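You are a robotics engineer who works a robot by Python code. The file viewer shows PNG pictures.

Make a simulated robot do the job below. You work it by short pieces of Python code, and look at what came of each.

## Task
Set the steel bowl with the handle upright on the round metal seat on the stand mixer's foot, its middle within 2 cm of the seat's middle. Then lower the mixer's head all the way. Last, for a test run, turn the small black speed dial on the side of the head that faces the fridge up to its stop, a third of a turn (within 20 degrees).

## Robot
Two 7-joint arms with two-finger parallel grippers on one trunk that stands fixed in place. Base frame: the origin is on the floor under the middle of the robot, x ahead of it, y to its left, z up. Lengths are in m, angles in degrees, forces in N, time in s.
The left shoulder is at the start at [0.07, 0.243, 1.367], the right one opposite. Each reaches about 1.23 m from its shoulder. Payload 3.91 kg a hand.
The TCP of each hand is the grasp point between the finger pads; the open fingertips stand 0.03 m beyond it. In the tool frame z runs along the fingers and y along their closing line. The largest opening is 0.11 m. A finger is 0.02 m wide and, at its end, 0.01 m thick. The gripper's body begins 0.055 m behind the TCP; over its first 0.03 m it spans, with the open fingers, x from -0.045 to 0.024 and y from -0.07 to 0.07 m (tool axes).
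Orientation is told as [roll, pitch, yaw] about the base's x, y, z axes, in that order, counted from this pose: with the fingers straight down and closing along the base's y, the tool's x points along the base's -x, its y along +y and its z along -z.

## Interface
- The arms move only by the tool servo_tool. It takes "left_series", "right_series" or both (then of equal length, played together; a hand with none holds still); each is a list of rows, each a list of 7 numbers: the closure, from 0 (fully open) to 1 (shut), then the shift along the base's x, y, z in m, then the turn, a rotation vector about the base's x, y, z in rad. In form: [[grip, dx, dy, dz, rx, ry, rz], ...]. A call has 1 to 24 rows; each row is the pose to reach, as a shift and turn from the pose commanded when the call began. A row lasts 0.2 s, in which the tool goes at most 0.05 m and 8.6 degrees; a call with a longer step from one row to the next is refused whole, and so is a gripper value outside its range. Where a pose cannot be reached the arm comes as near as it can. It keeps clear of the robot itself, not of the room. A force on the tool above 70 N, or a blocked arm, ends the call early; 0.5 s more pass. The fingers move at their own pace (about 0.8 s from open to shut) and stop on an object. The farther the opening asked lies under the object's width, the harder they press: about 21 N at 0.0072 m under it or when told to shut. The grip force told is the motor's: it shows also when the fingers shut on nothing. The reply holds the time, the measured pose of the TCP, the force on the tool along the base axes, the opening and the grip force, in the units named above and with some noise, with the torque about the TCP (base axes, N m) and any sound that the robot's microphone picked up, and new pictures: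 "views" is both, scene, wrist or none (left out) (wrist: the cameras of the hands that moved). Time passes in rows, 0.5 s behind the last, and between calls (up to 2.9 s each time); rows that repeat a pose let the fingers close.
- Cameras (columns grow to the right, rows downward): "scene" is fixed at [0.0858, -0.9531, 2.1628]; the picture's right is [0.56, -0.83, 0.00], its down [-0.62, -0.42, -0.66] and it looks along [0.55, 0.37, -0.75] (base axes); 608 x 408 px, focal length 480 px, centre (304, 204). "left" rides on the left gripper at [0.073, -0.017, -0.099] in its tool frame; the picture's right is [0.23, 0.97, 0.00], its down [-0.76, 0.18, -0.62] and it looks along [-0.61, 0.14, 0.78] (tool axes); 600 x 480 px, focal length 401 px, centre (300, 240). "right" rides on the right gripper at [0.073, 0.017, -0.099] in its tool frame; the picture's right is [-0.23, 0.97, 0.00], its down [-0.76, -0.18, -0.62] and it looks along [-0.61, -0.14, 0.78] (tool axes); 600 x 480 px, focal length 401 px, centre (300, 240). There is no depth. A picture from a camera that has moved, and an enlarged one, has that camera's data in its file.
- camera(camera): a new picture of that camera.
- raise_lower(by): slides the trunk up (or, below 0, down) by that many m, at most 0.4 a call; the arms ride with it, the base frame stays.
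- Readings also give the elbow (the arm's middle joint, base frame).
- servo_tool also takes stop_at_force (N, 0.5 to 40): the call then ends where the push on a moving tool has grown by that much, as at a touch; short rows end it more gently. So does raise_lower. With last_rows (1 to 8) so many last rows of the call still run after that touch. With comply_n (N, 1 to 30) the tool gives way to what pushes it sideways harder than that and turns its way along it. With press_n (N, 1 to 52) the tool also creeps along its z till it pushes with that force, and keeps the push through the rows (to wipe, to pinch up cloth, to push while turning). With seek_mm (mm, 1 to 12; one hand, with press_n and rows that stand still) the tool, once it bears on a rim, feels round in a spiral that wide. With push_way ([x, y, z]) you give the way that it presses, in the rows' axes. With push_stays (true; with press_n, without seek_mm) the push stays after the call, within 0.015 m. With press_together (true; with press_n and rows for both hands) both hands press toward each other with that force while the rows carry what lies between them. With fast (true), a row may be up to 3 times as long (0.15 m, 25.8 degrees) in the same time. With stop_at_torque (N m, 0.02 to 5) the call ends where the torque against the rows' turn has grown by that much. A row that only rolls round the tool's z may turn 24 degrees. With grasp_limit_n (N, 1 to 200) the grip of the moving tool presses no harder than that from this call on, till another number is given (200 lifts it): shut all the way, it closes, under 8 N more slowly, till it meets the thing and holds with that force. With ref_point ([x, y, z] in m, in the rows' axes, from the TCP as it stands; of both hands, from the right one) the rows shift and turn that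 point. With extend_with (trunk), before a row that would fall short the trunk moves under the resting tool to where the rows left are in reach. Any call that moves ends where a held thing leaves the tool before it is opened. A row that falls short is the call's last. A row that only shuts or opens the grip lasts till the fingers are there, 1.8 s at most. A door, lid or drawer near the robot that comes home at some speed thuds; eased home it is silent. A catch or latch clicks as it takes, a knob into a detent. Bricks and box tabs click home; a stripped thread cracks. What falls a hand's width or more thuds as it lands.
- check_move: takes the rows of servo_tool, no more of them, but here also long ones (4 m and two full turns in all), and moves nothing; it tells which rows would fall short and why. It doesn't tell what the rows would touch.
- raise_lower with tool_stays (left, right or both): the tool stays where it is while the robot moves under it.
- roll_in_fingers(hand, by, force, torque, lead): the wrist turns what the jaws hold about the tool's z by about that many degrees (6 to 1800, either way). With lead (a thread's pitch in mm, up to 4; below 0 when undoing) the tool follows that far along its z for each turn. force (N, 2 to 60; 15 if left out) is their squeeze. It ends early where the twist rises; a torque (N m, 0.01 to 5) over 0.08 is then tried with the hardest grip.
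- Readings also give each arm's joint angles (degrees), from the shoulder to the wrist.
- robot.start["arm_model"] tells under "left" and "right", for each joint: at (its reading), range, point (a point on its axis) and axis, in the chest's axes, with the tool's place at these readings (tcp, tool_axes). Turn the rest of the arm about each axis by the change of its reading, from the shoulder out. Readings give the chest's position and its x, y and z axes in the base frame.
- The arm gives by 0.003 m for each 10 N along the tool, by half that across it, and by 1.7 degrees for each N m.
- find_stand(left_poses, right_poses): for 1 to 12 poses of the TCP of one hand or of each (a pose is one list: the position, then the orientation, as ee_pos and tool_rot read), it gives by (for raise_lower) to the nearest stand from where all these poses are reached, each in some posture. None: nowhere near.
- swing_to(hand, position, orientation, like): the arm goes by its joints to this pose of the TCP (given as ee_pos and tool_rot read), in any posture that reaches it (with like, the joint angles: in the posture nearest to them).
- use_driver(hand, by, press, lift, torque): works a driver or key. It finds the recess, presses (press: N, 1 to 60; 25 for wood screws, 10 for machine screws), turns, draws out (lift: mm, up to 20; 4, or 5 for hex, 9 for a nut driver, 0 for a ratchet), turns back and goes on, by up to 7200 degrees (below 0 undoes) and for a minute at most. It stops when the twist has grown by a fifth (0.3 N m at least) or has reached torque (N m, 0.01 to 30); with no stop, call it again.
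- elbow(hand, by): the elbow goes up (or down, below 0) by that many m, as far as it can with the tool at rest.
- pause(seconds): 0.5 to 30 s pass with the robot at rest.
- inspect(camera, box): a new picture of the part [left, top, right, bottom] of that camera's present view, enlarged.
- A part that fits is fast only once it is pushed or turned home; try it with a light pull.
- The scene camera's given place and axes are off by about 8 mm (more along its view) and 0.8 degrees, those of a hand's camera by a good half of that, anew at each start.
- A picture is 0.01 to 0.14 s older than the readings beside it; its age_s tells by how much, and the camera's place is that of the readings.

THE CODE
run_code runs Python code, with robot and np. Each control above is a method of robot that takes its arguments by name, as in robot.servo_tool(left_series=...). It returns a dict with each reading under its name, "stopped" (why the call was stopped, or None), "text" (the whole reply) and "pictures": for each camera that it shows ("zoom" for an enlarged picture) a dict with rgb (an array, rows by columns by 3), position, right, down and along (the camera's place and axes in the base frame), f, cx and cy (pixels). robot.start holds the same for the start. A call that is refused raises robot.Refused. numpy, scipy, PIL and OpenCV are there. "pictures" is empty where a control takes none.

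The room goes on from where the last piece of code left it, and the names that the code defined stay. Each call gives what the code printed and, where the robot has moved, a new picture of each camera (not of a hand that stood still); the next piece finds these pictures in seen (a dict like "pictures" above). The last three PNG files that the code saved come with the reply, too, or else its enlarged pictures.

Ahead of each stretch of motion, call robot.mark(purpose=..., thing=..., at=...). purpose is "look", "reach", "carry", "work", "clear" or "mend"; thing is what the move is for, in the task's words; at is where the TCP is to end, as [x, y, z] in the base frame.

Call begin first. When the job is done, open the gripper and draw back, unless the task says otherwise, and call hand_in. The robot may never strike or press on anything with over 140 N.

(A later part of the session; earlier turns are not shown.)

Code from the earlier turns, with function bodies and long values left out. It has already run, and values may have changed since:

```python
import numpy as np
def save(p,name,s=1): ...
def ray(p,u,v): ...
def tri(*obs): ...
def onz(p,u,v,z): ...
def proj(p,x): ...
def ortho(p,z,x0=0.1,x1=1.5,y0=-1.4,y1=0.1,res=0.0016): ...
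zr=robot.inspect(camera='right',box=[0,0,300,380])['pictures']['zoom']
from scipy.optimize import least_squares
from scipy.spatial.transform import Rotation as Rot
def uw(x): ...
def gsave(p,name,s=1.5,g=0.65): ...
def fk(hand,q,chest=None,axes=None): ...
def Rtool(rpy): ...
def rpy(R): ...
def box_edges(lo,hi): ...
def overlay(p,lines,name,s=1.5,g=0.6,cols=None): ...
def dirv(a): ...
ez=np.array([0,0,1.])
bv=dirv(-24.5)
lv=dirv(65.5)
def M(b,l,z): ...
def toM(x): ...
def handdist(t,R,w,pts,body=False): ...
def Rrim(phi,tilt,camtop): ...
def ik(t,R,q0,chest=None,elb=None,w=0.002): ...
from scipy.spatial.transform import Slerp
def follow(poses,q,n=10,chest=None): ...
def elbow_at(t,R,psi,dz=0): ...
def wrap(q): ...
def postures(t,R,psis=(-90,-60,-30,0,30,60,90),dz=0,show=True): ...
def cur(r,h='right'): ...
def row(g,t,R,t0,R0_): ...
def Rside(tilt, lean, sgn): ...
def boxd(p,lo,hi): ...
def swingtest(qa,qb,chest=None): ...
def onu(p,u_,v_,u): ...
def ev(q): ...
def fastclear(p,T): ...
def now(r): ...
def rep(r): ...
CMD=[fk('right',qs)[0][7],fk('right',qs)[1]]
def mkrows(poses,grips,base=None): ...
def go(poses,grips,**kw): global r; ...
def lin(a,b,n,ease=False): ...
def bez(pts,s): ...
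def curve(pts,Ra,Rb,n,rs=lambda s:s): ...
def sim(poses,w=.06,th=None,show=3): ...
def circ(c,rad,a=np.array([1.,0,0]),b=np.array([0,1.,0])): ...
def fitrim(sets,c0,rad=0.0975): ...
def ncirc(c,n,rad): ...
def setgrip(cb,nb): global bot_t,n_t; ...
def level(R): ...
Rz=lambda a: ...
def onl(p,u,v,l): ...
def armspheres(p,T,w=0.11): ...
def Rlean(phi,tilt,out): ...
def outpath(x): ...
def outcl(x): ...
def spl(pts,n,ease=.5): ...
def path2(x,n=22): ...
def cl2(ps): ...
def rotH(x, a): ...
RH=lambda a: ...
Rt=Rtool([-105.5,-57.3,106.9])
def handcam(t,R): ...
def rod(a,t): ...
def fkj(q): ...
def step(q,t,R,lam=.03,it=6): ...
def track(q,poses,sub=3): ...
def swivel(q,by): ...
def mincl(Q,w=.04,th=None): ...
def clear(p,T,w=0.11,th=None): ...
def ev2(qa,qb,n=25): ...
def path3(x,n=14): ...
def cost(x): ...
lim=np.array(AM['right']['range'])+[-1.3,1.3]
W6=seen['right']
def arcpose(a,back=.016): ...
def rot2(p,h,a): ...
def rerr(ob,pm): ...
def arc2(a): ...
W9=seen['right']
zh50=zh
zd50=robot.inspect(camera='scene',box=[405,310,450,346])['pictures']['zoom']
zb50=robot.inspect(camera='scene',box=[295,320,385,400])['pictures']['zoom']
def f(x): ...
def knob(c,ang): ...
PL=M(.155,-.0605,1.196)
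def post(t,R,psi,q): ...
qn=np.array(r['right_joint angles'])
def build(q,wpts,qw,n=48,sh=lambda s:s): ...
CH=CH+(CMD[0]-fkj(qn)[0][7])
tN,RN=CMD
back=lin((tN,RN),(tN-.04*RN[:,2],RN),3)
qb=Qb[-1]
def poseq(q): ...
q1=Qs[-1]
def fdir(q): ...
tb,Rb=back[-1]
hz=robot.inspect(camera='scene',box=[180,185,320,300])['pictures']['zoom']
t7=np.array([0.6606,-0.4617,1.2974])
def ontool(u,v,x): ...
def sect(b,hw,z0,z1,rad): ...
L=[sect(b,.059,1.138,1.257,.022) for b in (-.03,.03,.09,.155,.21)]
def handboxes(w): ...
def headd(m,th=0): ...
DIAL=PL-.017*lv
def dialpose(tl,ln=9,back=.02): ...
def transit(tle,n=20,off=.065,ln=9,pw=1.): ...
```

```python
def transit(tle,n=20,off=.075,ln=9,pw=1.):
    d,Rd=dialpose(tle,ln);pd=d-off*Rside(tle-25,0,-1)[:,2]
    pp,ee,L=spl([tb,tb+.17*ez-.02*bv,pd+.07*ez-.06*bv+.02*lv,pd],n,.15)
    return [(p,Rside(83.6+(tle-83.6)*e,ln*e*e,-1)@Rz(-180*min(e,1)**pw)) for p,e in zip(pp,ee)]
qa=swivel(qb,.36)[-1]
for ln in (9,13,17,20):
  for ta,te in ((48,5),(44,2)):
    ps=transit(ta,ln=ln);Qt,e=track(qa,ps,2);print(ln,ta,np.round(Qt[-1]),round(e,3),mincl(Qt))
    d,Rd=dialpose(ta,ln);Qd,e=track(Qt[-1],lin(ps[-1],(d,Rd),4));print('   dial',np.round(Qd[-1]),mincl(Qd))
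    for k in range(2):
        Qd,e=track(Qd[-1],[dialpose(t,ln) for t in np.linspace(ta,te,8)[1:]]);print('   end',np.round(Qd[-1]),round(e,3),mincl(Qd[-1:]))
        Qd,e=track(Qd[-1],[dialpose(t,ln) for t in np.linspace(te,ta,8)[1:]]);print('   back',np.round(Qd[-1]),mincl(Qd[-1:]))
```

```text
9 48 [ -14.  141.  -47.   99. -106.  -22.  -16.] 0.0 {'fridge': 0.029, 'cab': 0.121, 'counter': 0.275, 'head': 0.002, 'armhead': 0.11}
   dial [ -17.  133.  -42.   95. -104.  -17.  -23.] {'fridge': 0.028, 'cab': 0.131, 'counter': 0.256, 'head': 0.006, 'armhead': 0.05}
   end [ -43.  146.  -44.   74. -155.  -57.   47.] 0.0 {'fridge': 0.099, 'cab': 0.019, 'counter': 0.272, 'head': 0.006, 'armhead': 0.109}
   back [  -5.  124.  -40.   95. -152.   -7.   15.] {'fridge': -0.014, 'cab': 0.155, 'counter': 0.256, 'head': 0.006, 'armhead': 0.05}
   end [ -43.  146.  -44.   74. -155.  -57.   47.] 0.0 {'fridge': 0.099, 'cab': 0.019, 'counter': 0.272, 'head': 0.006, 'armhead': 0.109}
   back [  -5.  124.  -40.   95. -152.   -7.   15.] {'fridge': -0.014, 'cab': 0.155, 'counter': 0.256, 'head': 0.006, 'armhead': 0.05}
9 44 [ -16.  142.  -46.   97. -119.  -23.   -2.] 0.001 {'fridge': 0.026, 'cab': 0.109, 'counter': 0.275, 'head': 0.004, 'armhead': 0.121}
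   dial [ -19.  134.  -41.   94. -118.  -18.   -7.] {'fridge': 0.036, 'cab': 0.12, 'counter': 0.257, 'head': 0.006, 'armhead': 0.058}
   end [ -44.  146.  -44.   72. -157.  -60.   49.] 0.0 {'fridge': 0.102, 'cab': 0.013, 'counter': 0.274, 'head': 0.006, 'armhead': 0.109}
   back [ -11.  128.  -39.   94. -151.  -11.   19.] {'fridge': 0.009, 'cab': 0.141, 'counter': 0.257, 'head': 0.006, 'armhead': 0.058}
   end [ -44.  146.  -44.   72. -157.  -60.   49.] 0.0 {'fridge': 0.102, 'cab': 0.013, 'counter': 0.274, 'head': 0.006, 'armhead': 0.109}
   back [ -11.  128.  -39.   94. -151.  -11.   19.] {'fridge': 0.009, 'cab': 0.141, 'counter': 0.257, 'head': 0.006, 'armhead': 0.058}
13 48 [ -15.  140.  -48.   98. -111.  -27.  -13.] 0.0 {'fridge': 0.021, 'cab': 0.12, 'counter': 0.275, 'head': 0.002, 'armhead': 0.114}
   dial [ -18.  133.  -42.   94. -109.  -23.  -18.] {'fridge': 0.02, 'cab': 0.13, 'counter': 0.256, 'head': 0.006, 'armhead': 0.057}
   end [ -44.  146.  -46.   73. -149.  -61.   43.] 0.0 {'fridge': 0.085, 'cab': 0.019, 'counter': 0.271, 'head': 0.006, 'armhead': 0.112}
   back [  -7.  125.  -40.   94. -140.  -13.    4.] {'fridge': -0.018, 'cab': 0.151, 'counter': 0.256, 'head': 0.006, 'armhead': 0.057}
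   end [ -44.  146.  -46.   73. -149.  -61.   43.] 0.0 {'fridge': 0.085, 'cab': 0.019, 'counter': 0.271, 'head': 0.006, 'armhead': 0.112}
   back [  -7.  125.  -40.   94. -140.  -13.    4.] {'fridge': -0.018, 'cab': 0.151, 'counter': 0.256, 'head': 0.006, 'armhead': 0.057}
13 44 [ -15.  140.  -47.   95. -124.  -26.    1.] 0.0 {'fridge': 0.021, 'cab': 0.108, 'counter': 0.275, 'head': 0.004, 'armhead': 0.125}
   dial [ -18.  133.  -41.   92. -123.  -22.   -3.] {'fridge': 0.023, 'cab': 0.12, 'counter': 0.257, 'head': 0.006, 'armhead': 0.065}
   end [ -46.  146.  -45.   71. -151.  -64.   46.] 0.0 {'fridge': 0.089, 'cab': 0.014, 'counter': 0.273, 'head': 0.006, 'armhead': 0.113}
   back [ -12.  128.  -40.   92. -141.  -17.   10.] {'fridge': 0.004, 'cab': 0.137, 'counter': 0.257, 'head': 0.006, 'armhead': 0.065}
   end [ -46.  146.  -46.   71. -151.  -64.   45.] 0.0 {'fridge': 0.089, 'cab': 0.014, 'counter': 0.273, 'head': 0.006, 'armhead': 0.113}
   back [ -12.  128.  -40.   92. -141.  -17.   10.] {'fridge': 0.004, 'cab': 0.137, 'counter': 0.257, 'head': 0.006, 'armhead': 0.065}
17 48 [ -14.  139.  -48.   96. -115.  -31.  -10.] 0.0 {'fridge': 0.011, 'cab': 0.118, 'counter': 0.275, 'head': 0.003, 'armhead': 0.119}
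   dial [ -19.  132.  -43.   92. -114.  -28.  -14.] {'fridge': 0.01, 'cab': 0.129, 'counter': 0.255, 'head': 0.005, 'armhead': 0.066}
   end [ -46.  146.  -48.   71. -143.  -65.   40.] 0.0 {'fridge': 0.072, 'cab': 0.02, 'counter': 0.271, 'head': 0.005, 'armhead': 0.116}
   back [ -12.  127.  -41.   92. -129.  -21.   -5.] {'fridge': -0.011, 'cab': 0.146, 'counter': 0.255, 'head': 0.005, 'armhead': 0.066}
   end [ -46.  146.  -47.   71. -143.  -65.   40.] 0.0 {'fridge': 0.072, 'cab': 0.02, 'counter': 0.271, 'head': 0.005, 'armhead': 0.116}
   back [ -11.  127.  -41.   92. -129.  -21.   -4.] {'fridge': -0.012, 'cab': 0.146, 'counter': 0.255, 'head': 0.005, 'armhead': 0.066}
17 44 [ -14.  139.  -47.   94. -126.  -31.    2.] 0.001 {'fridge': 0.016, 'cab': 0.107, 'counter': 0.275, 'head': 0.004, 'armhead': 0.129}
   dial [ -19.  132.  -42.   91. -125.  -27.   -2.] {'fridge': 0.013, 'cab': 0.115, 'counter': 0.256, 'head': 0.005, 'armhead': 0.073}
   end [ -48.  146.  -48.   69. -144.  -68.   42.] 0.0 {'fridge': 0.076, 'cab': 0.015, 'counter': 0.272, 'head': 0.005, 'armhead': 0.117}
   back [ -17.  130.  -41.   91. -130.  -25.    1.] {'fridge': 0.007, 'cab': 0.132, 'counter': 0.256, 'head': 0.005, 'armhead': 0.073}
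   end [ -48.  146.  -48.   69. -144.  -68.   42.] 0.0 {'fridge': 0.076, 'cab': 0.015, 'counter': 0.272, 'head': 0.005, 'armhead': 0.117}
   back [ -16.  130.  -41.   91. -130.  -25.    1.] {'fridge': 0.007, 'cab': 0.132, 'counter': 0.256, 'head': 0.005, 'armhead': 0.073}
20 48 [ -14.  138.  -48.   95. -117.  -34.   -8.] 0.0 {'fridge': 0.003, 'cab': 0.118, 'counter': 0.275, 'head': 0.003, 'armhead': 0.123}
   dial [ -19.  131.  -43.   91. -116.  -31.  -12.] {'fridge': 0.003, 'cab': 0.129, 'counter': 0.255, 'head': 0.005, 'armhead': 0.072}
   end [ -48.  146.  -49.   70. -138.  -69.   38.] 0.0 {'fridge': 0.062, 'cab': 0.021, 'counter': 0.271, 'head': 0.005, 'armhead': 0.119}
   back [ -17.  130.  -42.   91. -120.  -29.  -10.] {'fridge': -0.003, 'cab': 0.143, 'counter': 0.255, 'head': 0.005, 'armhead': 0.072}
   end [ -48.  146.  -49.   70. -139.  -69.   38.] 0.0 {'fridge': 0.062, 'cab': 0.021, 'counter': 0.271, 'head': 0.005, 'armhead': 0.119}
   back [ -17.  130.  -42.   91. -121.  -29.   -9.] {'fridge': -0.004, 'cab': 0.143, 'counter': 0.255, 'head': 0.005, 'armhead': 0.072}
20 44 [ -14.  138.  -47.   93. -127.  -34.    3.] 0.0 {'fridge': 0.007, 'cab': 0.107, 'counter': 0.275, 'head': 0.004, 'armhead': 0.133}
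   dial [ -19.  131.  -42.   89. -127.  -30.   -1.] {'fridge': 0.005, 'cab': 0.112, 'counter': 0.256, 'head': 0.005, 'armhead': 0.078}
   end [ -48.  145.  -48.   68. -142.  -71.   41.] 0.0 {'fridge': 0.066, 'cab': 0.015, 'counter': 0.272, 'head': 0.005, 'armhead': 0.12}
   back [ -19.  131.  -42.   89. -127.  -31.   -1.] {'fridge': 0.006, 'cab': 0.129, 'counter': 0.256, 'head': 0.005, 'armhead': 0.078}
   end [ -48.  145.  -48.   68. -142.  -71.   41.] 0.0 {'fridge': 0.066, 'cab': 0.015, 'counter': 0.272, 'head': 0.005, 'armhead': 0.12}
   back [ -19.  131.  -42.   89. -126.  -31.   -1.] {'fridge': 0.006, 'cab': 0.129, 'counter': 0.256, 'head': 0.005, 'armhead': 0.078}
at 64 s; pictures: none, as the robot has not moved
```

```python
back=lin((tN,RN),(tN-.045*RN[:,2],RN),4,True);tb,Rb=back[-1];qb=track(qn,back)[0][-1]
def transit(tle,n=22,off=.07,ln=8,pw=1.):
    d,Rd=dialpose(tle,ln);pd=d-off*Rside(tle-25,0,-1)[:,2]
    pp,ee,L=spl([tb,tb+.15*ez-.02*bv,pd+.09*ez-.07*bv+.0*lv,pd],n,.15)
    return [(p,Rside(83.6+(tle-83.6)*e,ln*min(1,1.3*e),-1)@Rz(-180*min(e,1)**pw)) for p,e in zip(pp,ee)]
for by in (.36,.4):
    Qs=swivel(qb,by);qa=Qs[-1];print(np.round(qa),mincl(Qs[::4],w=.04))
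    ps=transit(50);Qt,e=track(qa,ps,2);print(np.round(Qt[-1]),e)
for (p,R),q in zip(ps,Qt):print(toM(p),np.round(q),clear(*fkj(q)[:2],w=.045))
```

```text
[ 20. 129. -76. 139. -48. -63.  67.] {'fridge': 0.061, 'cab': 0.385, 'counter': 0.258, 'head': 0.024, 'armhead': 0.187}
[-19. 144. -49. 100. -93. -27. -27.] 6.548082218449699e-06
[  5. 132. -70. 139. -48. -71.  75.] {'fridge': 0.061, 'cab': 0.385, 'counter': 0.258, 'head': 0.024, 'armhead': 0.187}
[-19. 144. -49. 100. -93. -27. -27.] 3.321337966908397e-05
[-0.1541 -0.0021  1.2195] [  3. 136. -69. 139. -47. -70.  71.] {'fridge': 0.057, 'cab': 0.375, 'counter': 0.272, 'head': 0.021, 'armhead': 0.191}
[-0.1537 -0.003   1.2347] [  1. 139. -68. 139. -47. -68.  67.] {'fridge': 0.053, 'cab': 0.367, 'counter': 0.286, 'head': 0.023, 'armhead': 0.194}
[-0.1513 -0.0046  1.2503] [ -1. 142. -68. 139. -48. -67.  63.] {'fridge': 0.05, 'cab': 0.357, 'counter': 0.301, 'head': 0.025, 'armhead': 0.197}
[-0.1463 -0.0071  1.2656] [ -3. 146. -67. 139. -49. -65.  60.] {'fridge': 0.047, 'cab': 0.346, 'counter': 0.317, 'head': 0.031, 'armhead': 0.2}
[-0.1387 -0.0105  1.2801] [  3. 146. -67. 138. -49. -58.  50.] {'fridge': 0.046, 'cab': 0.334, 'counter': 0.332, 'head': 0.041, 'armhead': 0.201}
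[-0.1284 -0.0147  1.2931] [  7. 146. -67. 137. -49. -51.  42.] {'fridge': 0.046, 'cab': 0.32, 'counter': 0.347, 'head': 0.04, 'armhead': 0.2}
[-0.1159 -0.0196  1.3043] [ 10. 146. -66. 135. -49. -45.  33.] {'fridge': 0.043, 'cab': 0.307, 'counter': 0.36, 'head': 0.034, 'armhead': 0.199}
[-0.1017 -0.0249  1.3134] [ 11. 146. -64. 133. -50. -40.  26.] {'fridge': 0.046, 'cab': 0.293, 'counter': 0.371, 'head': 0.033, 'armhead': 0.196}
[-0.0862 -0.0304  1.3204] [ 11. 146. -63. 131. -51. -36.  20.] {'fridge': 0.049, 'cab': 0.276, 'counter': 0.381, 'head': 0.037, 'armhead': 0.19}
[-0.0699 -0.0361  1.3255] [ 10. 146. -61. 128. -53. -33.  15.] {'fridge': 0.053, 'cab': 0.256, 'counter': 0.39, 'head': 0.045, 'armhead': 0.182}
[-0.0531 -0.0417  1.3288] [  8. 146. -60. 126. -56. -31.  11.] {'fridge': 0.045, 'cab': 0.236, 'counter': 0.397, 'head': 0.05, 'armhead': 0.173}
[-0.0359 -0.0472  1.3305] [  6. 146. -59. 123. -60. -30.   8.] {'fridge': 0.04, 'cab': 0.219, 'counter': 0.396, 'head': 0.047, 'armhead': 0.165}
[-0.0187 -0.0526  1.3306] [  4. 146. -58. 120. -64. -29.   5.] {'fridge': 0.028, 'cab': 0.203, 'counter': 0.391, 'head': 0.042, 'armhead': 0.157}
[-0.0016 -0.0576  1.3292] [  1. 146. -57. 118. -68. -28.   2.] {'fridge': 0.021, 'cab': 0.19, 'counter': 0.386, 'head': 0.037, 'armhead': 0.149}
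[ 0.0152 -0.0624  1.3265] [ -1. 146. -55. 115. -73. -27.  -1.] {'fridge': 0.016, 'cab': 0.177, 'counter': 0.38, 'head': 0.031, 'armhead': 0.142}
[ 0.0316 -0.0667  1.3223] [ -4. 145. -54. 112. -77. -27.  -4.] {'fridge': 0.017, 'cab': 0.162, 'counter': 0.373, 'head': 0.024, 'armhead': 0.135}
[ 0.0474 -0.0706  1.3169] [ -6. 145. -53. 110. -81. -27.  -7.] {'fridge': 0.019, 'cab': 0.15, 'counter': 0.365, 'head': 0.019, 'armhead': 0.129}
[ 0.0624 -0.0739  1.3102] [ -9. 145. -52. 108. -84. -27. -10.] {'fridge': 0.023, 'cab': 0.141, 'counter': 0.357, 'head': 0.016, 'armhead': 0.123}
[ 0.0764 -0.0766  1.3023] [-12. 145. -52. 105. -86. -27. -14.] {'fridge': 0.027, 'cab': 0.137, 'counter': 0.348, 'head': 0.009, 'armhead': 0.117}
[ 0.0892 -0.0786  1.2932] [-14. 144. -51. 103. -89. -27. -18.] {'fridge': 0.031, 'cab': 0.136, 'counter': 0.338, 'head': 0.003, 'armhead': 0.111}
[ 0.1006 -0.0799  1.2831] [-17. 144. -50. 102. -91. -27. -22.] {'fridge': 0.035, 'cab': 0.133, 'counter': 0.328, 'head': 0.002, 'armhead': 0.105}
[ 0.1102 -0.0803  1.2722] [-19. 144. -49. 100. -93. -27. -27.] {'fridge': 0.04, 'cab': 0.13, 'counter': 0.317, 'head': 0.006, 'armhead': 0.099}
at 64 s; pictures: none, as the robot has not moved
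```

```python
def transit(tle,n=24,ln=8):
    d,Rd=dialpose(tle,ln);pd=M(.108,-.089,1.28)
    pp,ee,L=spl([tb,tb+.14*ez-.02*bv,pd+.085*ez-.06*bv+.012*lv,pd],n,.15)
    return [(p,Rside(83.6+(tle-83.6)*e,ln*e*e,-1)@Rz(-180*min(e,1))) for p,e in zip(pp,ee)]
robot.mark(purpose='clear',thing="mixer's head",at=tb.tolist())
go([(tN,RN)]*2+back,[.8,.68,.6,.58,.58,.58])
robot.mark(purpose='reach',thing='small black speed dial',at=dialpose(50,8)[0].tolist())
r=robot.elbow(hand='right',by=0.35);rep(r)
qn=np.array(r['right_joint angles']);ps=transit(50);Qt,e=track(qn,ps,2);print(np.round(Qt[-1]),e,mincl(Qt,w=.046))
print(robot.check_move(right_series=mkrows(ps,.58))['text'])
```

```text
stopped: None
time: 66.3
right_ee_pos: [0.3962, -0.7169, 1.2031]
right_tool_rot: [-83.2, 0.1, 65.7]
right_ft_force: [0.1, 0.9, 0.4]
right_ft_torque: [0.01, -0.01, -0.01]
right_grip_width: 0.0468
right_finger_force: 0.0
right_joint angles: [97.5, 133.9, -112.6, 138.4, -16.1, -30.6, 3.2]
right_elbow: [-0.277, -0.6574, 1.303]
right joints allow a turn about the tool's z of: [220.0, -270.0]
trunk travel left (down, up): [-0.809, 0.131]
chest position: [0.0073, -0.0049, 1.3615]
stopped: None
time: 70.3
right_ee_pos: [0.396, -0.7168, 1.2031]
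right_tool_rot: [-83.1, 0.1, 65.7]
right_ft_force: [0.3, 0.1, -0.3]
right_ft_torque: [0.0, -0.02, -0.03]
right_grip_width: 0.0468
right_finger_force: 0.1
right_joint angles: [25.5, 128.6, -79.1, 138.5, -47.3, -59.9, 63.6]
right_elbow: [-0.0547, -0.6877, 1.6466]
trunk travel left (down, up): [-0.809, 0.131]
chest position: [0.0079, -0.0061, 1.364]
[-16. 142. -49. 100. -98. -24. -24.] 1.734179772822313e-05 {'fridge': 0.024, 'cab': 0.124, 'counter': 0.27, 'head': 0.012, 'armhead': 0.109}
every row is in reach
at 70 s; pictures: scene, right
```

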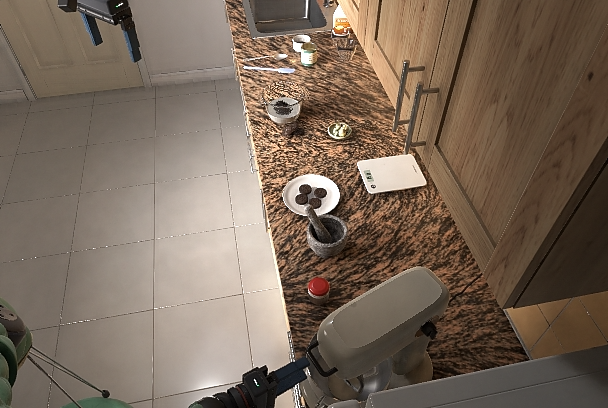

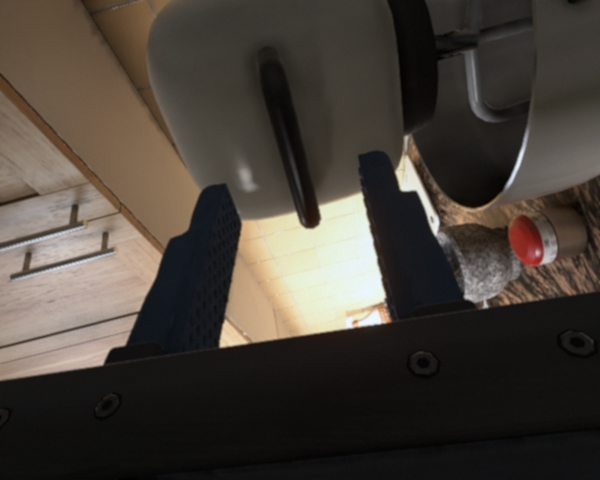

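```python
go(ps[:13],.58);Wm=robot.camera(camera='right')['pictures']['right']
qn=np.array(r['right_joint angles']);print('sim',np.round(Qt[12]));Q2,e=track(qn,ps[13:],2);mc=mincl(Q2,w=.046);print(np.round(Q2[-1]),mc)
if not r['stopped'] and mc['fridge']>.017:
    go(ps[13:],.58)
zh=robot.inspect(camera='scene',box=[320,275,500,408])['pictures']['zoom'];gsave(zh,'o1.png');gsave(Wm,'o2.png',1)
```

```text
stopped: None
time: 73.5
right_ee_pos: [0.4819, -0.8068, 1.3287]
right_tool_rot: [13.9, 64.5, 173.3]
right_ft_force: [0.9, 0.5, 0.0]
right_ft_torque: [-0.03, -0.01, -0.03]
right_grip_width: 0.0468
right_finger_force: 0.0
right_joint angles: [14.7, 142.5, -58.2, 124.3, -42.5, -23.2, -12.8]
right_elbow: [-0.0157, -0.5947, 1.7654]
right joints allow a turn about the tool's z of: [320.0, -170.0]
trunk travel left (down, up): [-0.809, 0.131]
chest position: [0.0088, -0.0062, 1.3636]
sim [  7. 146. -58. 124. -50. -29.  -1.]
[ 30. 115. -50. 100. -78.  21. -74.] {'fridge': -0.051, 'cab': 0.124, 'counter': 0.325, 'head': 0.012, 'armhead': 0.109}
at 73 s; pictures: scene, right, o1.png, o2.png
```

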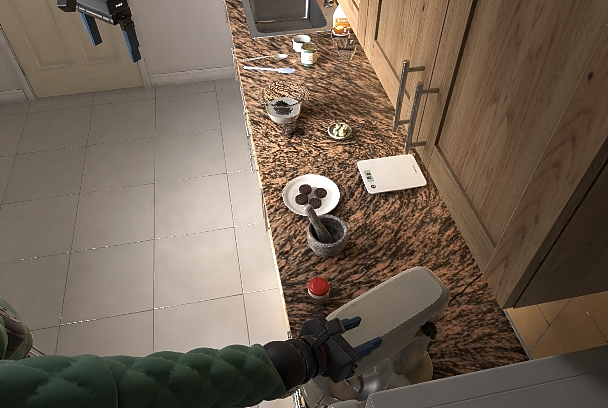

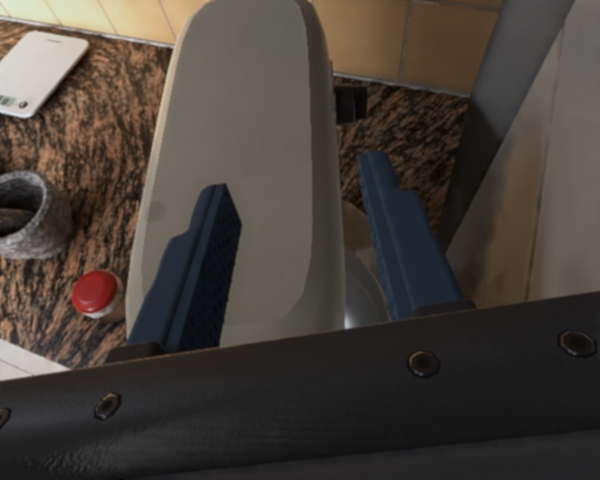

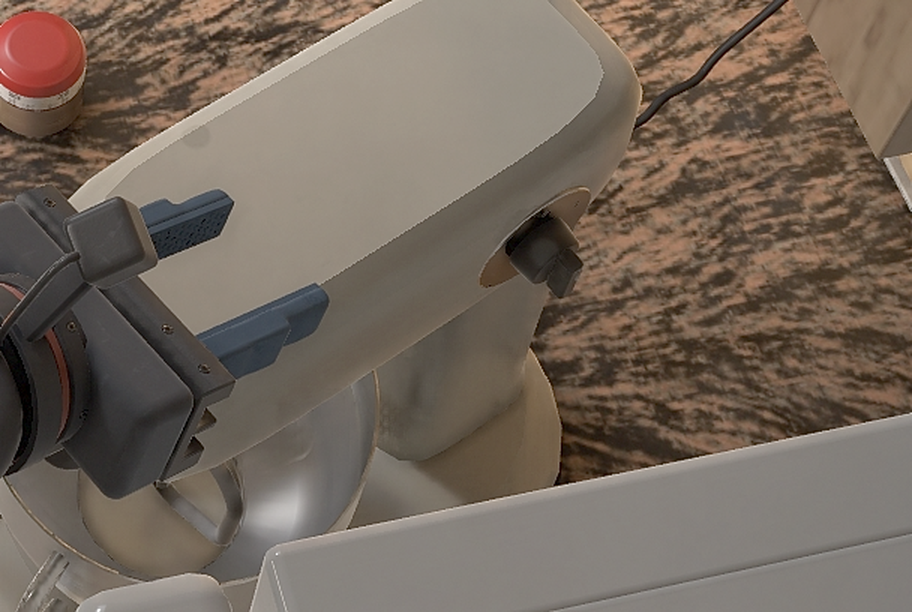

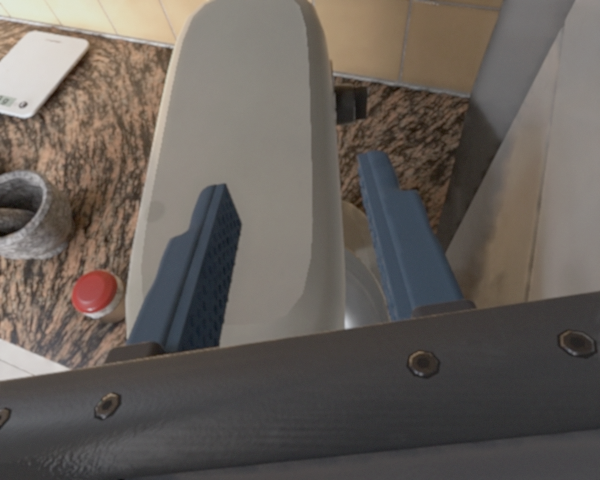

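```python
zw=robot.inspect(camera='right',box=[300,65,400,145])['pictures']['zoom']
def knob(c,ang):
    a=np.radians(ang);up=ez*np.cos(a)+bv*np.sin(a);sd=np.cross(lv,up);Bx=np.stack([sd,lv,up],1)
    return [circ(c,.0345,bv,ez),circ(c-.0005*lv,.0152,bv,ez),circ(c-.016*lv,.014,bv,ez)]+[e@Bx.T+c for e in box_edges([-.004,-.027,-.0142],[.004,-.016,.0142])]+[np.array([c-.027*lv+.005*up,c-.027*lv+.014*up])]
overlay(zw,knob(PL,0),'o1.png',1.5,.5);overlay(zd50,knob(PL,0),'o2.png',1.5,.45)
qprev=np.array([25.5,128.6,-79.1,138.5,-47.3,-59.9,63.6]);lim0=lim.copy()
for mx in (146.3,144.5,143):
    lim[1,1]=mx+2;print(mx,np.round(track(qprev,ps[:13],2)[0][[3,6,9,-1]],1).tolist())
print('fridge back edge',uw(onz(Wm,520,112,1.0)),uw(Wm['position']))
o1_,d1_=map(uw,ray(Wm,520,112));o2_,d2_=map(uw,ray(zr,130/2,610/2));t=np.linalg.solve(np.stack([d1_[:2],-d2_[:2]],1),(o2_-o1_)[:2]);print(o1_+d1_*t[0])
```

```text
146.3 [[16.2, 138.8, -70.6, 139.4, -43.8, -54.1, 46.0], [7.9, 146.1, -65.2, 136.3, -44.9, -49.0, 35.4], [10.3, 146.3, -61.6, 130.9, -44.7, -36.6, 14.0], [6.6, 146.3, -57.9, 124.2, -50.2, -28.9, -0.6]]
144.5 [[16.2, 138.8, -70.6, 139.4, -43.8, -54.1, 46.0], [13.5, 144.0, -65.9, 136.3, -42.9, -45.3, 30.1], [14.7, 144.3, -61.9, 130.9, -41.7, -33.5, 8.3], [10.3, 144.4, -57.8, 124.2, -47.0, -26.0, -6.1]]
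143 [[16.2, 138.8, -70.6, 139.4, -43.8, -54.1, 46.0], [16.6, 142.9, -66.4, 136.3, -41.6, -43.3, 26.9], [17.8, 143.0, -62.1, 130.9, -39.2, -31.6, 4.1], [13.0, 143.0, -57.8, 124.2, -44.0, -24.0, -10.8]]
fridge back edge [-0.3622  1.3223  1.    ] [-0.2611  0.861   1.4382]
[-0.7393  3.0412 -0.6329]
at 73 s; pictures: o1.png, o2.png
```

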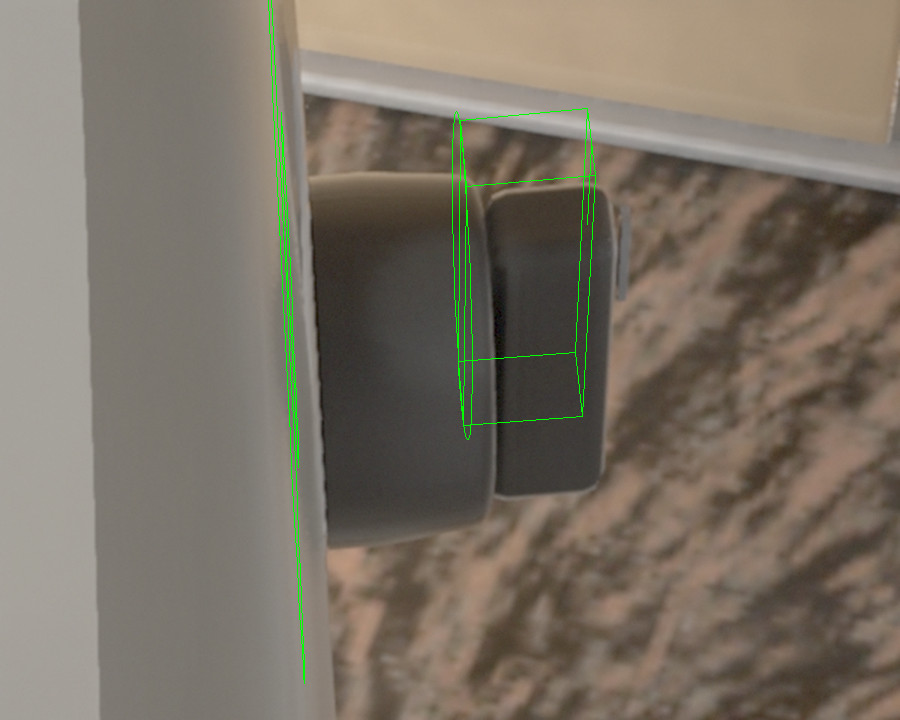

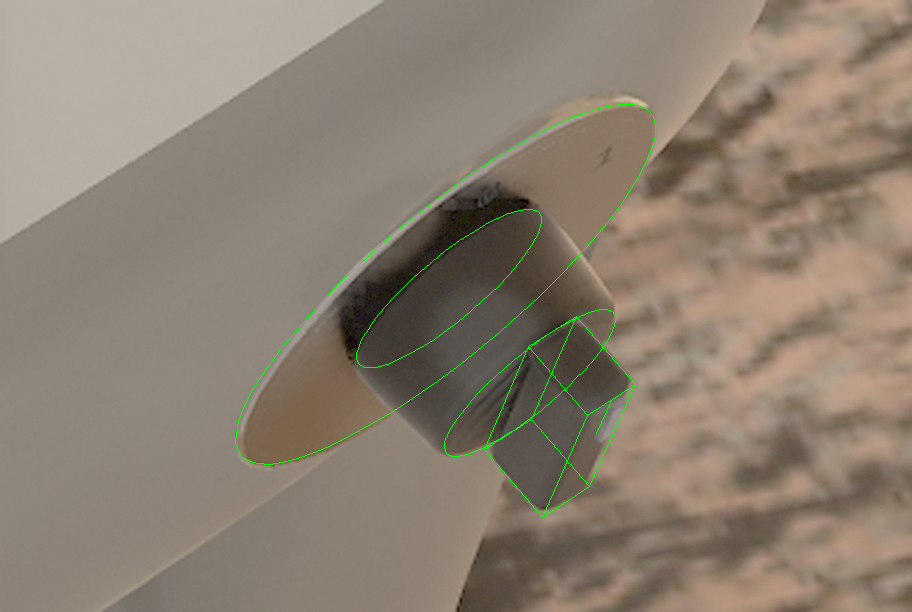

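```python
tm,Rm=cur(r);wm=r['right_grip_width']
def tipboxes(t,R,w): return [e@R.T+t for lo,hi in handboxes(w)[-2:] for e in box_edges(lo,hi)]
c1=robot.inspect(camera='scene',box=[335,300,405,355])['pictures']['zoom'];overlay(c1,tipboxes(tm,Rm,wm),'o1.png',2,.5)
c2=robot.inspect(camera='right',box=[170,120,430,290])['pictures']['zoom'];overlay(c2,tipboxes(tm,Rm,wm),'o2.png',2,.5)
overlay(zb50,tipboxes(tN,RN,.011),'o3.png',2,.6)
print(tm,CMD[0],Rm.T@(np.array(c2['position'])-tm),Rm.T@(np.array(zw['position'])-tm))
```

```text
[ 0.4819 -0.8068  1.3287] [ 0.4823 -0.8062  1.3293] [ 0.0735  0.0177 -0.0989] [ 0.0735  0.0177 -0.0989]
at 73 s; pictures: o1.png, o2.png, o3.png
```

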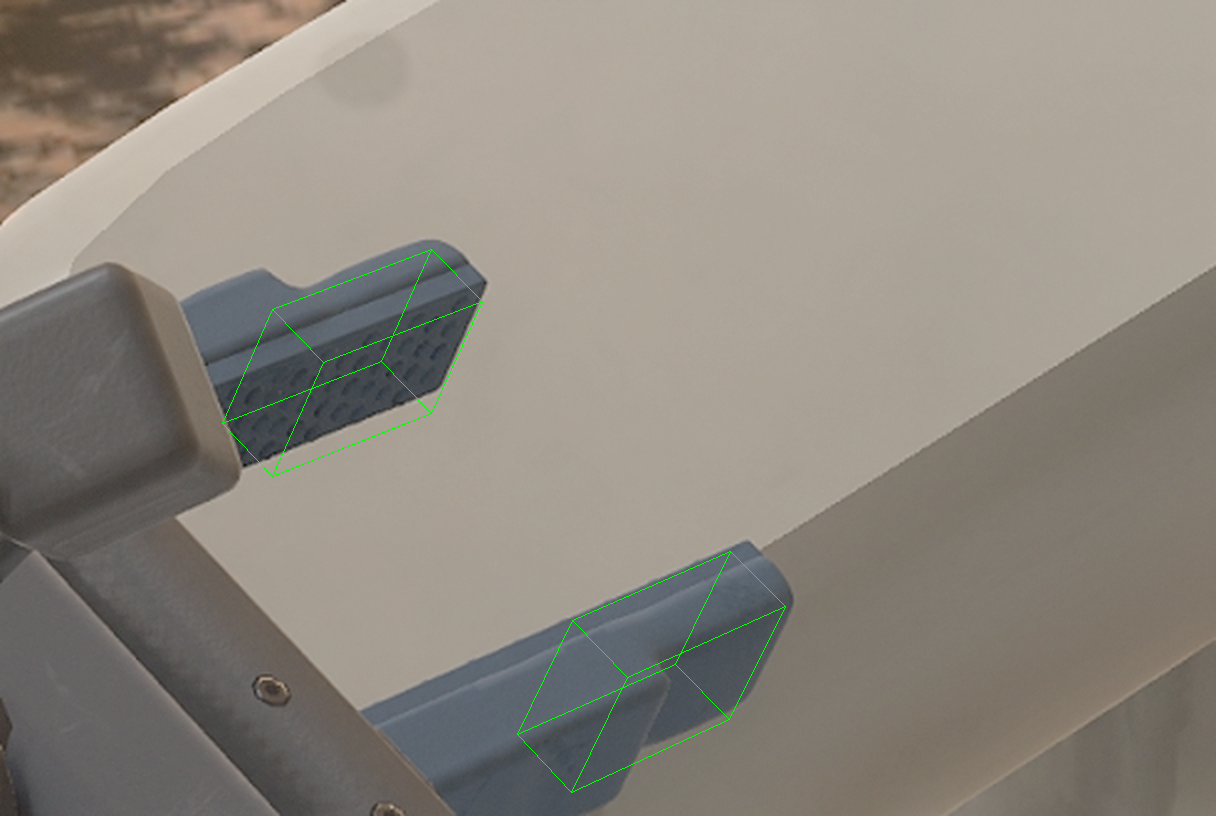

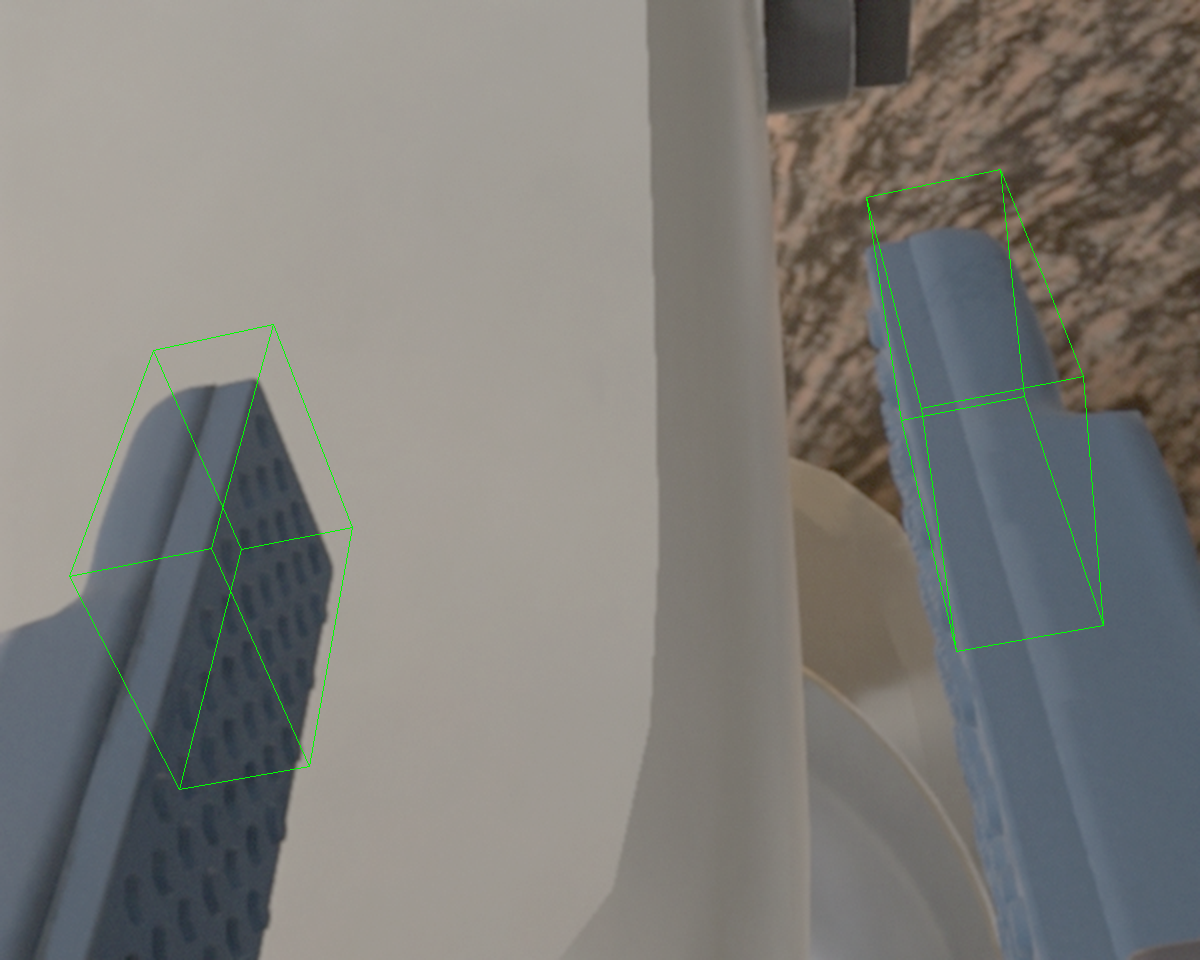

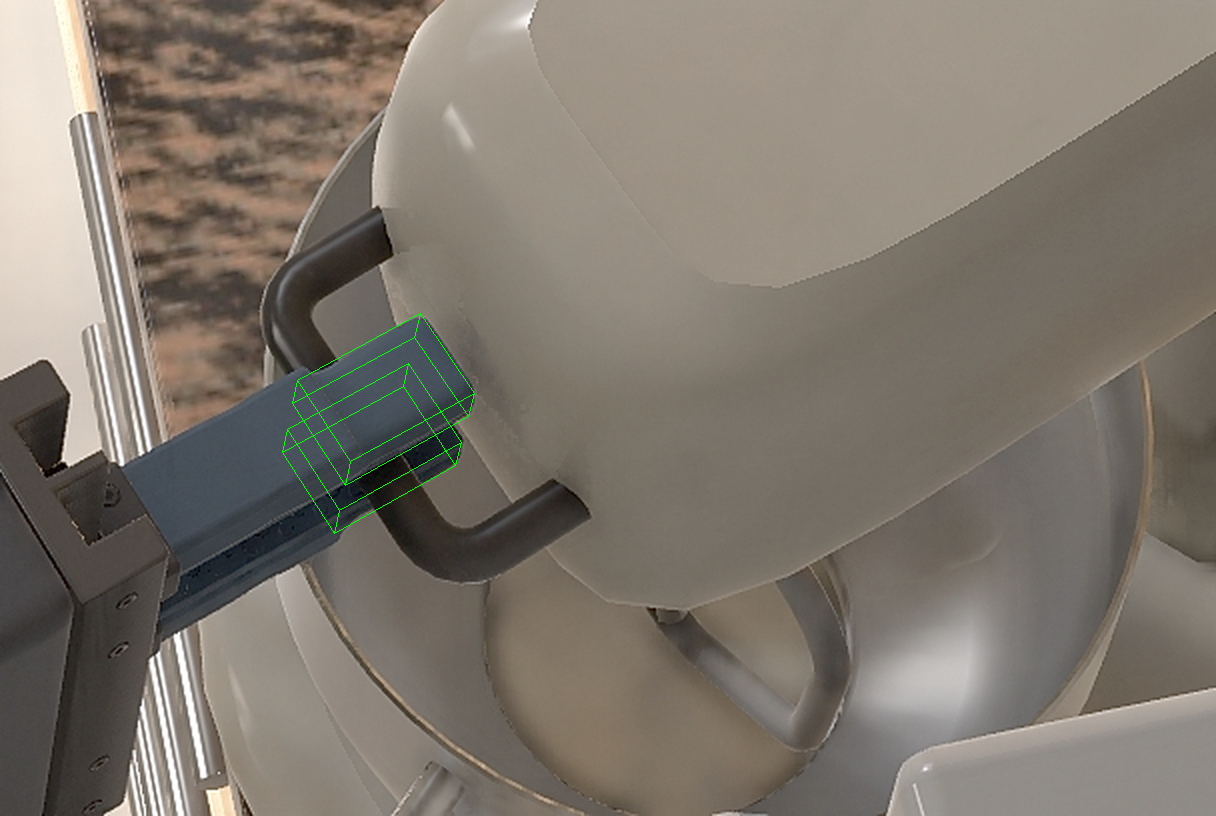

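```python
def corr(p,k=.6):
    p=dict(p);ex,ey=-12/3700,49/3700
    rt,dn,al=[np.array(p[a]) for a in ('right','down','along')]
    Rc_=Rot.from_rotvec(k*(ey*rt-ex*dn)).as_matrix()
    p['position']=np.array(p['position'])-(1-k)*.145*(ex*rt+ey*dn);p['right'],p['down'],p['along']=Rc_@rt,Rc_@dn,Rc_@al;return p
print(proj(corr(c2),tm+Rm@[.01,-wm/2,.03])*2)
for k in (.3,.6,1.):
    x,e=tri((corr(zw,k),608/1.5,335/1.5),(zd50,*proj(zd50,PL-.027*lv)));print(k,toM(x),e)
lim[1,1]=144.7
def half(tle,ln,pt,pl,lb,n=12,pd=M(.108,-.089,1.28)):
    t0_=CMD[0];pp,ee,L=spl([t0_,t0_+.1*bv-.04*lv+.01*ez,pd],n,.15);e0=.548;out=[]
    for p,e in zip(pp,ee):
        e=min(e,1);tl0=83.6+(50-83.6)*e0;l0=8*e0*e0
        out.append((p,Rside(tl0+(tle-tl0)*e**pt,l0+(ln-l0)*(1-(1-e)**pl)+lb*4*e*(1-e),-1)@Rz(-180*(e0+(1-e0)*e))))
    return out
for tle,ln,pt,pl,lb in ((50,8,1,2,3),(50,8,2,2,3),(52,8,2,2,6),(52,8,1,2,6),(52,8,2,2,9),(55,8,2,2,5)):
    p2=half(tle,ln,pt,pl,lb);Q2,e=track(qn,p2,2);print(tle,ln,pt,pl,lb,np.round(Q2[-1]),round(e,3),mincl(Q2,w=.046))
    d,Rd=dialpose(50,8);Qd,e=track(Q2[-1],lin(p2[-1],(d,Rd),4));print('   dial',np.round(Qd[-1]),mincl(Qd))
Qd,e=track(Qd[-1],[dialpose(t,8) for t in np.linspace(50,4,8)[1:]]);print('   end',np.round(Qd[-1]),round(e,3),mincl(Qd[-1:]))
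qe=Qd[-1]
for ta in (38,42,46):
  for lb in (0,8,15):
    Qd,e=track(qe,[dialpose(4+(ta-4)*s,8+lb*4*s*(1-s)) for s in np.linspace(0,1,11)[1:]]);print('   back',ta,lb,np.round(Qd[-1]),mincl(Qd))
```

```text
[268.0197 349.3558]
0.3 [ 0.1543 -0.0887  1.1942] [0.0021426238234767553, 0.002142623823476603]
0.6 [ 0.1536 -0.089   1.1958] [0.0019455071234775558, 0.0019455071234777098]
1.0 [ 0.1528 -0.0894  1.1979] [0.001686997646356524, 0.0016869976463567248]
50 8 1 2 3 [ 37. 113. -52. 100. -83.  25. -72.] 0.0 {'fridge': -0.054, 'cab': 0.124, 'counter': 0.325, 'head': 0.012, 'armhead': 0.109}
   dial [ 33. 107. -53.  96. -90.  21. -67.] {'fridge': -0.054, 'cab': 0.133, 'counter': 0.256, 'head': 0.004, 'armhead': 0.043}
50 8 2 2 3 [  -6.  135.  -46.  100. -115.  -14.  -15.] 0.003 {'fridge': -0.021, 'cab': 0.124, 'counter': 0.325, 'head': 0.012, 'armhead': 0.109}
   dial [  -7.  125.  -40.   96. -115.   -7.  -21.] {'fridge': -0.008, 'cab': 0.133, 'counter': 0.256, 'head': 0.004, 'armhead': 0.043}
52 8 2 2 6 [ 46. 111. -58. 100. -88.  26. -70.] 0.002 {'fridge': -0.054, 'cab': 0.127, 'counter': 0.325, 'head': 0.012, 'armhead': 0.105}
   dial [ 43. 105. -59.  96. -93.  25. -67.] {'fridge': -0.054, 'cab': 0.136, 'counter': 0.256, 'head': 0.004, 'armhead': 0.043}
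52 8 1 2 6 [ 44. 112. -57. 100. -88.  25. -70.] 0.0 {'fridge': -0.054, 'cab': 0.127, 'counter': 0.325, 'head': 0.012, 'armhead': 0.105}
   dial [ 41. 106. -57.  96. -92.  24. -67.] {'fridge': -0.054, 'cab': 0.136, 'counter': 0.256, 'head': 0.004, 'armhead': 0.043}
52 8 2 2 9 [ 55. 110. -62. 100. -91.  30. -70.] 0.002 {'fridge': -0.054, 'cab': 0.127, 'counter': 0.325, 'head': 0.011, 'armhead': 0.105}
   dial [ 52. 104. -65.  96. -95.  28. -68.] {'fridge': -0.054, 'cab': 0.136, 'counter': 0.256, 'head': 0.004, 'armhead': 0.043}
55 8 2 2 5 [   6.  128.  -46.  101. -115.   -5.  -24.] 0.003 {'fridge': -0.029, 'cab': 0.133, 'counter': 0.325, 'head': 0.012, 'armhead': 0.098}
   dial [  -7.  125.  -40.   96. -115.   -7.  -20.] {'fridge': -0.015, 'cab': 0.14, 'counter': 0.256, 'head': 0.004, 'armhead': 0.043}
   end [ -42.  142.  -40.   71. -163.  -57.   52.] 0.021 {'fridge': 0.09, 'cab': 0.02, 'counter': 0.263, 'head': 0.021, 'armhead': 0.106}
   back 38 0 [ -16.  131.  -38.   92. -162.  -16.   34.] {'fridge': 0.033, 'cab': 0.026, 'counter': 0.259, 'head': 0.004, 'armhead': 0.069}
   back 38 8 [ -17.  132.  -38.   92. -157.  -16.   30.] {'fridge': 0.036, 'cab': 0.024, 'counter': 0.259, 'head': 0.004, 'armhead': 0.069}
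   back 38 15 [ -17.  132.  -39.   92. -156.  -16.   29.] {'fridge': 0.023, 'cab': 0.023, 'counter': 0.259, 'head': 0.004, 'armhead': 0.069}
   back 42 0 [ -12.  128.  -38.   94. -162.  -11.   31.] {'fridge': 0.016, 'cab': 0.027, 'counter': 0.258, 'head': 0.004, 'armhead': 0.061}
   back 42 8 [ -12.  129.  -38.   94. -158.  -12.   27.] {'fridge': 0.018, 'cab': 0.025, 'counter': 0.258, 'head': 0.004, 'armhead': 0.061}
   back 42 15 [ -13.  129.  -39.   94. -156.  -12.   25.] {'fridge': 0.014, 'cab': 0.024, 'counter': 0.258, 'head': 0.004, 'armhead': 0.061}
   back 46 0 [  -7.  125.  -39.   95. -163.   -7.   28.] {'fridge': -0.004, 'cab': 0.027, 'counter': 0.257, 'head': 0.004, 'armhead': 0.052}
   back 46 8 [  -7.  126.  -39.   95. -158.   -7.   23.] {'fridge': -0.002, 'cab': 0.026, 'counter': 0.257, 'head': 0.004, 'armhead': 0.052}
   back 46 15 [  -8.  126.  -39.   95. -156.   -7.   21.] {'fridge': -0.001, 'cab': 0.025, 'counter': 0.257, 'head': 0.004, 'armhead': 0.052}
at 73 s; pictures: none, as the robot has not moved
```

```python
PL=M(.1525,-.062,1.1945);DIAL=PL-.017*lv;CH0=CH+(CMD[0]-fkj(qn)[0][7])
def post(t,R,psi,q,dz=0):
    e=elbow_at(t,R,psi,dz)
    def f(q):
        p,T,_,_=fkj(q);return np.concatenate([p[7]-t,0.3*Rot.from_matrix(T@R.T).as_rotvec(),0.05*(p[3]-e)])
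    return least_squares(f,q).x
for dz in (.12,0,-.12,-.24):
  CH=CH0+dz*ez
  for ln in (6,12,18,24):
    q=post(*dialpose(40,ln),80,np.array([-20,135,-42,90,-125,-25,0.]),dz);te=40
    for t in range(37,-40,-3):
        Q,e=track(q,[dialpose(t,ln)],2);c=mincl(Q,w=.03)
        if e>.002 or c['cab']<.015 or Q[-1,4]<-161:break
        q=Q[-1];te=t
    qe=q;why=(round(e,3),c['cab']);ta=te
    for t in range(te+3,70,3):
        Q,e=track(q,[dialpose(t,ln)],2);c=mincl(Q,w=.04)
        if c['fridge']<.015 or c['head']<.003:break
        q=Q[-1];ta=t
    print(dz,ln,'range',te,ta,'=',ta-te,np.round(qe),why,np.round(q),c['fridge'],c['head'])
CH=CH0
```

```text
0.12 6 range 4 40 = 36 [ -51.  143.  -38.   75. -156.  -48.   47.] (np.float64(0.0), 0.01) [ -20.  121.  -34.   92. -156.   -5.   21.] 0.007 0.003
0.12 12 range 4 37 = 33 [ -53.  143.  -41.   72. -146.  -54.   40.] (np.float64(0.0), 0.008) [ -25.  124.  -35.   89. -139.  -17.    9.] 0.011 0.007
0.12 18 range 7 40 = 33 [ -55.  143.  -43.   72. -135.  -59.   32.] (np.float64(0.0), 0.014) [ -29.  126.  -37.   87. -121.  -27.   -7.] 0.003 0.006
0.12 24 range 4 34 = 30 [ -58.  141.  -43.   68. -134.  -68.   33.] (np.float64(0.0), 0.011) [ -39.  131.  -39.   83. -121.  -42.    1.] 0.011 0.006
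0 6 range 19 43 = 24 [ -32.  143.  -41.   84. -159.  -36.   45.] (np.float64(0.0), 0.053) [ -11.  129.  -39.   95. -160.   -8.   29.] 0.002 0.003
0 12 range 4 37 = 33 [ -40.  143.  -41.   73. -161.  -58.   50.] (np.float64(0.0), 0.014) [ -16.  131.  -39.   91. -157.  -21.   29.] 0.01 0.007
0 18 range 1 37 = 36 [ -44.  143.  -43.   69. -153.  -68.   46.] (np.float64(0.0), 0.01) [ -18.  131.  -41.   88. -144.  -30.   18.] 0.004 0.006
0 24 range 1 31 = 30 [ -47.  143.  -46.   67. -144.  -74.   42.] (np.float64(0.0), 0.014) [ -29.  137.  -44.   83. -134.  -46.   16.] 0.014 0.006
-0.12 6 range 31 46 = 15 [ -19.  145.  -44.   88. -159.  -31.   42.] (np.float64(0.0), 0.092) [  -6.  137.  -41.   95. -159.  -14.   32.] 0.007 0.001
-0.12 12 range 25 40 = 15 [ -21.  144.  -43.   83. -159.  -43.   43.] (np.float64(0.0), 0.069) [ -10.  138.  -42.   90. -158.  -26.   33.] 0.008 0.007
-0.12 18 range 13 34 = 21 [ -27.  143.  -43.   74. -161.  -61.   49.] (np.float64(0.0), 0.036) [ -13.  138.  -42.   85. -157.  -38.   35.] 0.009 0.006
-0.12 24 range -29 31 = 60 [ -55.  139.  -41.   41. -159. -113.   64.] (np.float64(0.018), 0.043) [ -18.  139.  -44.   81. -148.  -49.   30.] 0.012 0.006
-0.24 6 range 34 46 = 12 [ -14.  150.  -46.   85. -159.  -38.   45.] (np.float64(0.0), 0.102) [  -6.  146.  -43.   91. -158.  -24.   38.] 0.032 0.001
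-0.24 12 range 25 46 = 21 [ -18.  149.  -46.   78. -160.  -53.   48.] (np.float64(0.0), 0.069) [  -4.  143.  -43.   89. -157.  -29.   35.] 0.009 0.007
-0.24 18 range 4 40 = 36 [ -29.  147.  -46.   62. -161.  -81.   55.] (np.float64(0.0), 0.027) [  -8.  143.  -44.   84. -155.  -42.   36.] 0.007 0.006
-0.24 24 range -20 28 = 48 [ -44.  141.  -44.   40. -159. -113.   64.] (np.float64(0.017), 0.05) [ -13.  142.  -42.   75. -160.  -58.   45.] 0.013 0.006
at 73 s; pictures: none, as the robot has not moved
```

```python
for dz in (0,-.1,-.16,-.22,-.3):
  CH=CH0+dz*ez
  for ln in (8,13,18):
    for psi in range(88,40,-3):
        q=post(*dialpose(40,ln),psi,np.array([-20,135,-42,90,35,25,-160.]),dz)
        if q[1]<142.5 and q[6]>-168 and q[5]>0:break
    te=40;cm=9
    for t in range(37,-45,-3):
        Q,e=track(q,[dialpose(t,ln)],2);c=mincl(Q,w=.03)
        if e>.002 or c['cab']<.012:break
        q=Q[-1];te=t;cm=min(cm,c['cab'])
    qe=q;ta=te
    for t in range(te+3,70,3):
        Q,e=track(q,[dialpose(t,ln)],2);c=mincl(Q,w=.04)
        if c['fridge']<.018 or c['head']<.003:break
        q=Q[-1];ta=t
    print(dz,ln,psi,'range',te,ta,'=',ta-te,'cab',cm,np.round(qe),np.round(q),c['fridge'],c['head'])
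CH=CH0
```

```text
0 8 70 range 1 40 = 39 cab 0.014 [ -40.  143.  -39.   72.   12.   58. -124.] [ -12.  129.  -39.   93.   14.   13. -144.] 0.007 0.006
0 13 70 range 1 37 = 36 cab 0.014 [ -42.  143.  -41.   71.   20.   63. -129.] [ -16.  131.  -39.   90.   25.   22. -153.] 0.008 0.007
0 18 67 range 1 34 = 33 cab 0.015 [ -44.  143.  -43.   69.   27.   68. -134.] [ -21.  133.  -41.   87.   35.   33. -159.] 0.015 0.006
-0.1 8 76 range -5 37 = 42 cab 0.012 [ -35.  143.  -37.   66.    2.   73. -116.] [  -9.  136.  -40.   91.    4.   23. -130.] 0.016 0.006
-0.1 13 79 range -5 34 = 39 cab 0.012 [ -37.  143.  -39.   64.   10.   76. -120.] [ -12.  137.  -40.   88.   14.   31. -138.] 0.016 0.007
-0.1 18 79 range -11 34 = 45 cab 0.012 [ -42.  142.  -41.   58.   16.   87. -122.] [ -14.  137.  -42.   86.   24.   37. -146.] 0.009 0.006
-0.16 8 70 range -32 37 = 69 cab 0.012 [ -50.  140.  -32.   41.   -3.  111. -113.] [  -6.  138.  -39.   89.   -1.   28. -124.] 0.014 0.006
-0.16 13 73 range -32 34 = 66 cab 0.014 [ -51.  139.  -34.   39.    3.  114. -114.] [  -9.  138.  -40.   86.    8.   35. -131.] 0.011 0.007
-0.16 18 76 range -29 31 = 60 cab 0.017 [ -50.  139.  -37.   40.   10.  113. -114.] [ -12.  139.  -41.   83.   17.   44. -137.] 0.014 0.006
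-0.22 8 64 range -29 37 = 66 cab 0.017 [ -45.  140.  -30.   39.   -6.  113. -112.] [  -4.  140.  -38.   87.   -6.   33. -119.] 0.015 0.006
-0.22 13 67 range -26 34 = 60 cab 0.02 [ -44.  140.  -33.   40.    1.  112. -112.] [  -6.  140.  -39.   83.    3.   40. -126.] 0.01 0.007
-0.22 18 70 range -26 25 = 51 cab 0.023 [ -45.  138.  -32.   38.    5.  114. -111.] [ -11.  140.  -38.   77.    7.   54. -125.] 0.015 0.006
-0.3 8 58 range -20 37 = 57 cab 0.022 [ -38.  140.  -28.   39.   -9.  111. -110.] [  -1.  141.  -35.   82.  -11.   41. -113.] 0.017 0.006
-0.3 13 61 range -20 31 = 51 cab 0.024 [ -39.  140.  -30.   37.   -2.  113. -111.] [  -5.  142.  -36.   77.   -2.   51. -119.] 0.016 0.007
-0.3 18 61 range -17 28 = 45 cab 0.028 [ -38.  140.  -33.   38.    5.  112. -111.] [  -8.  142.  -38.   73.    6.   58. -124.] 0.016 0.006
at 73 s; pictures: none, as the robot has not moved
```

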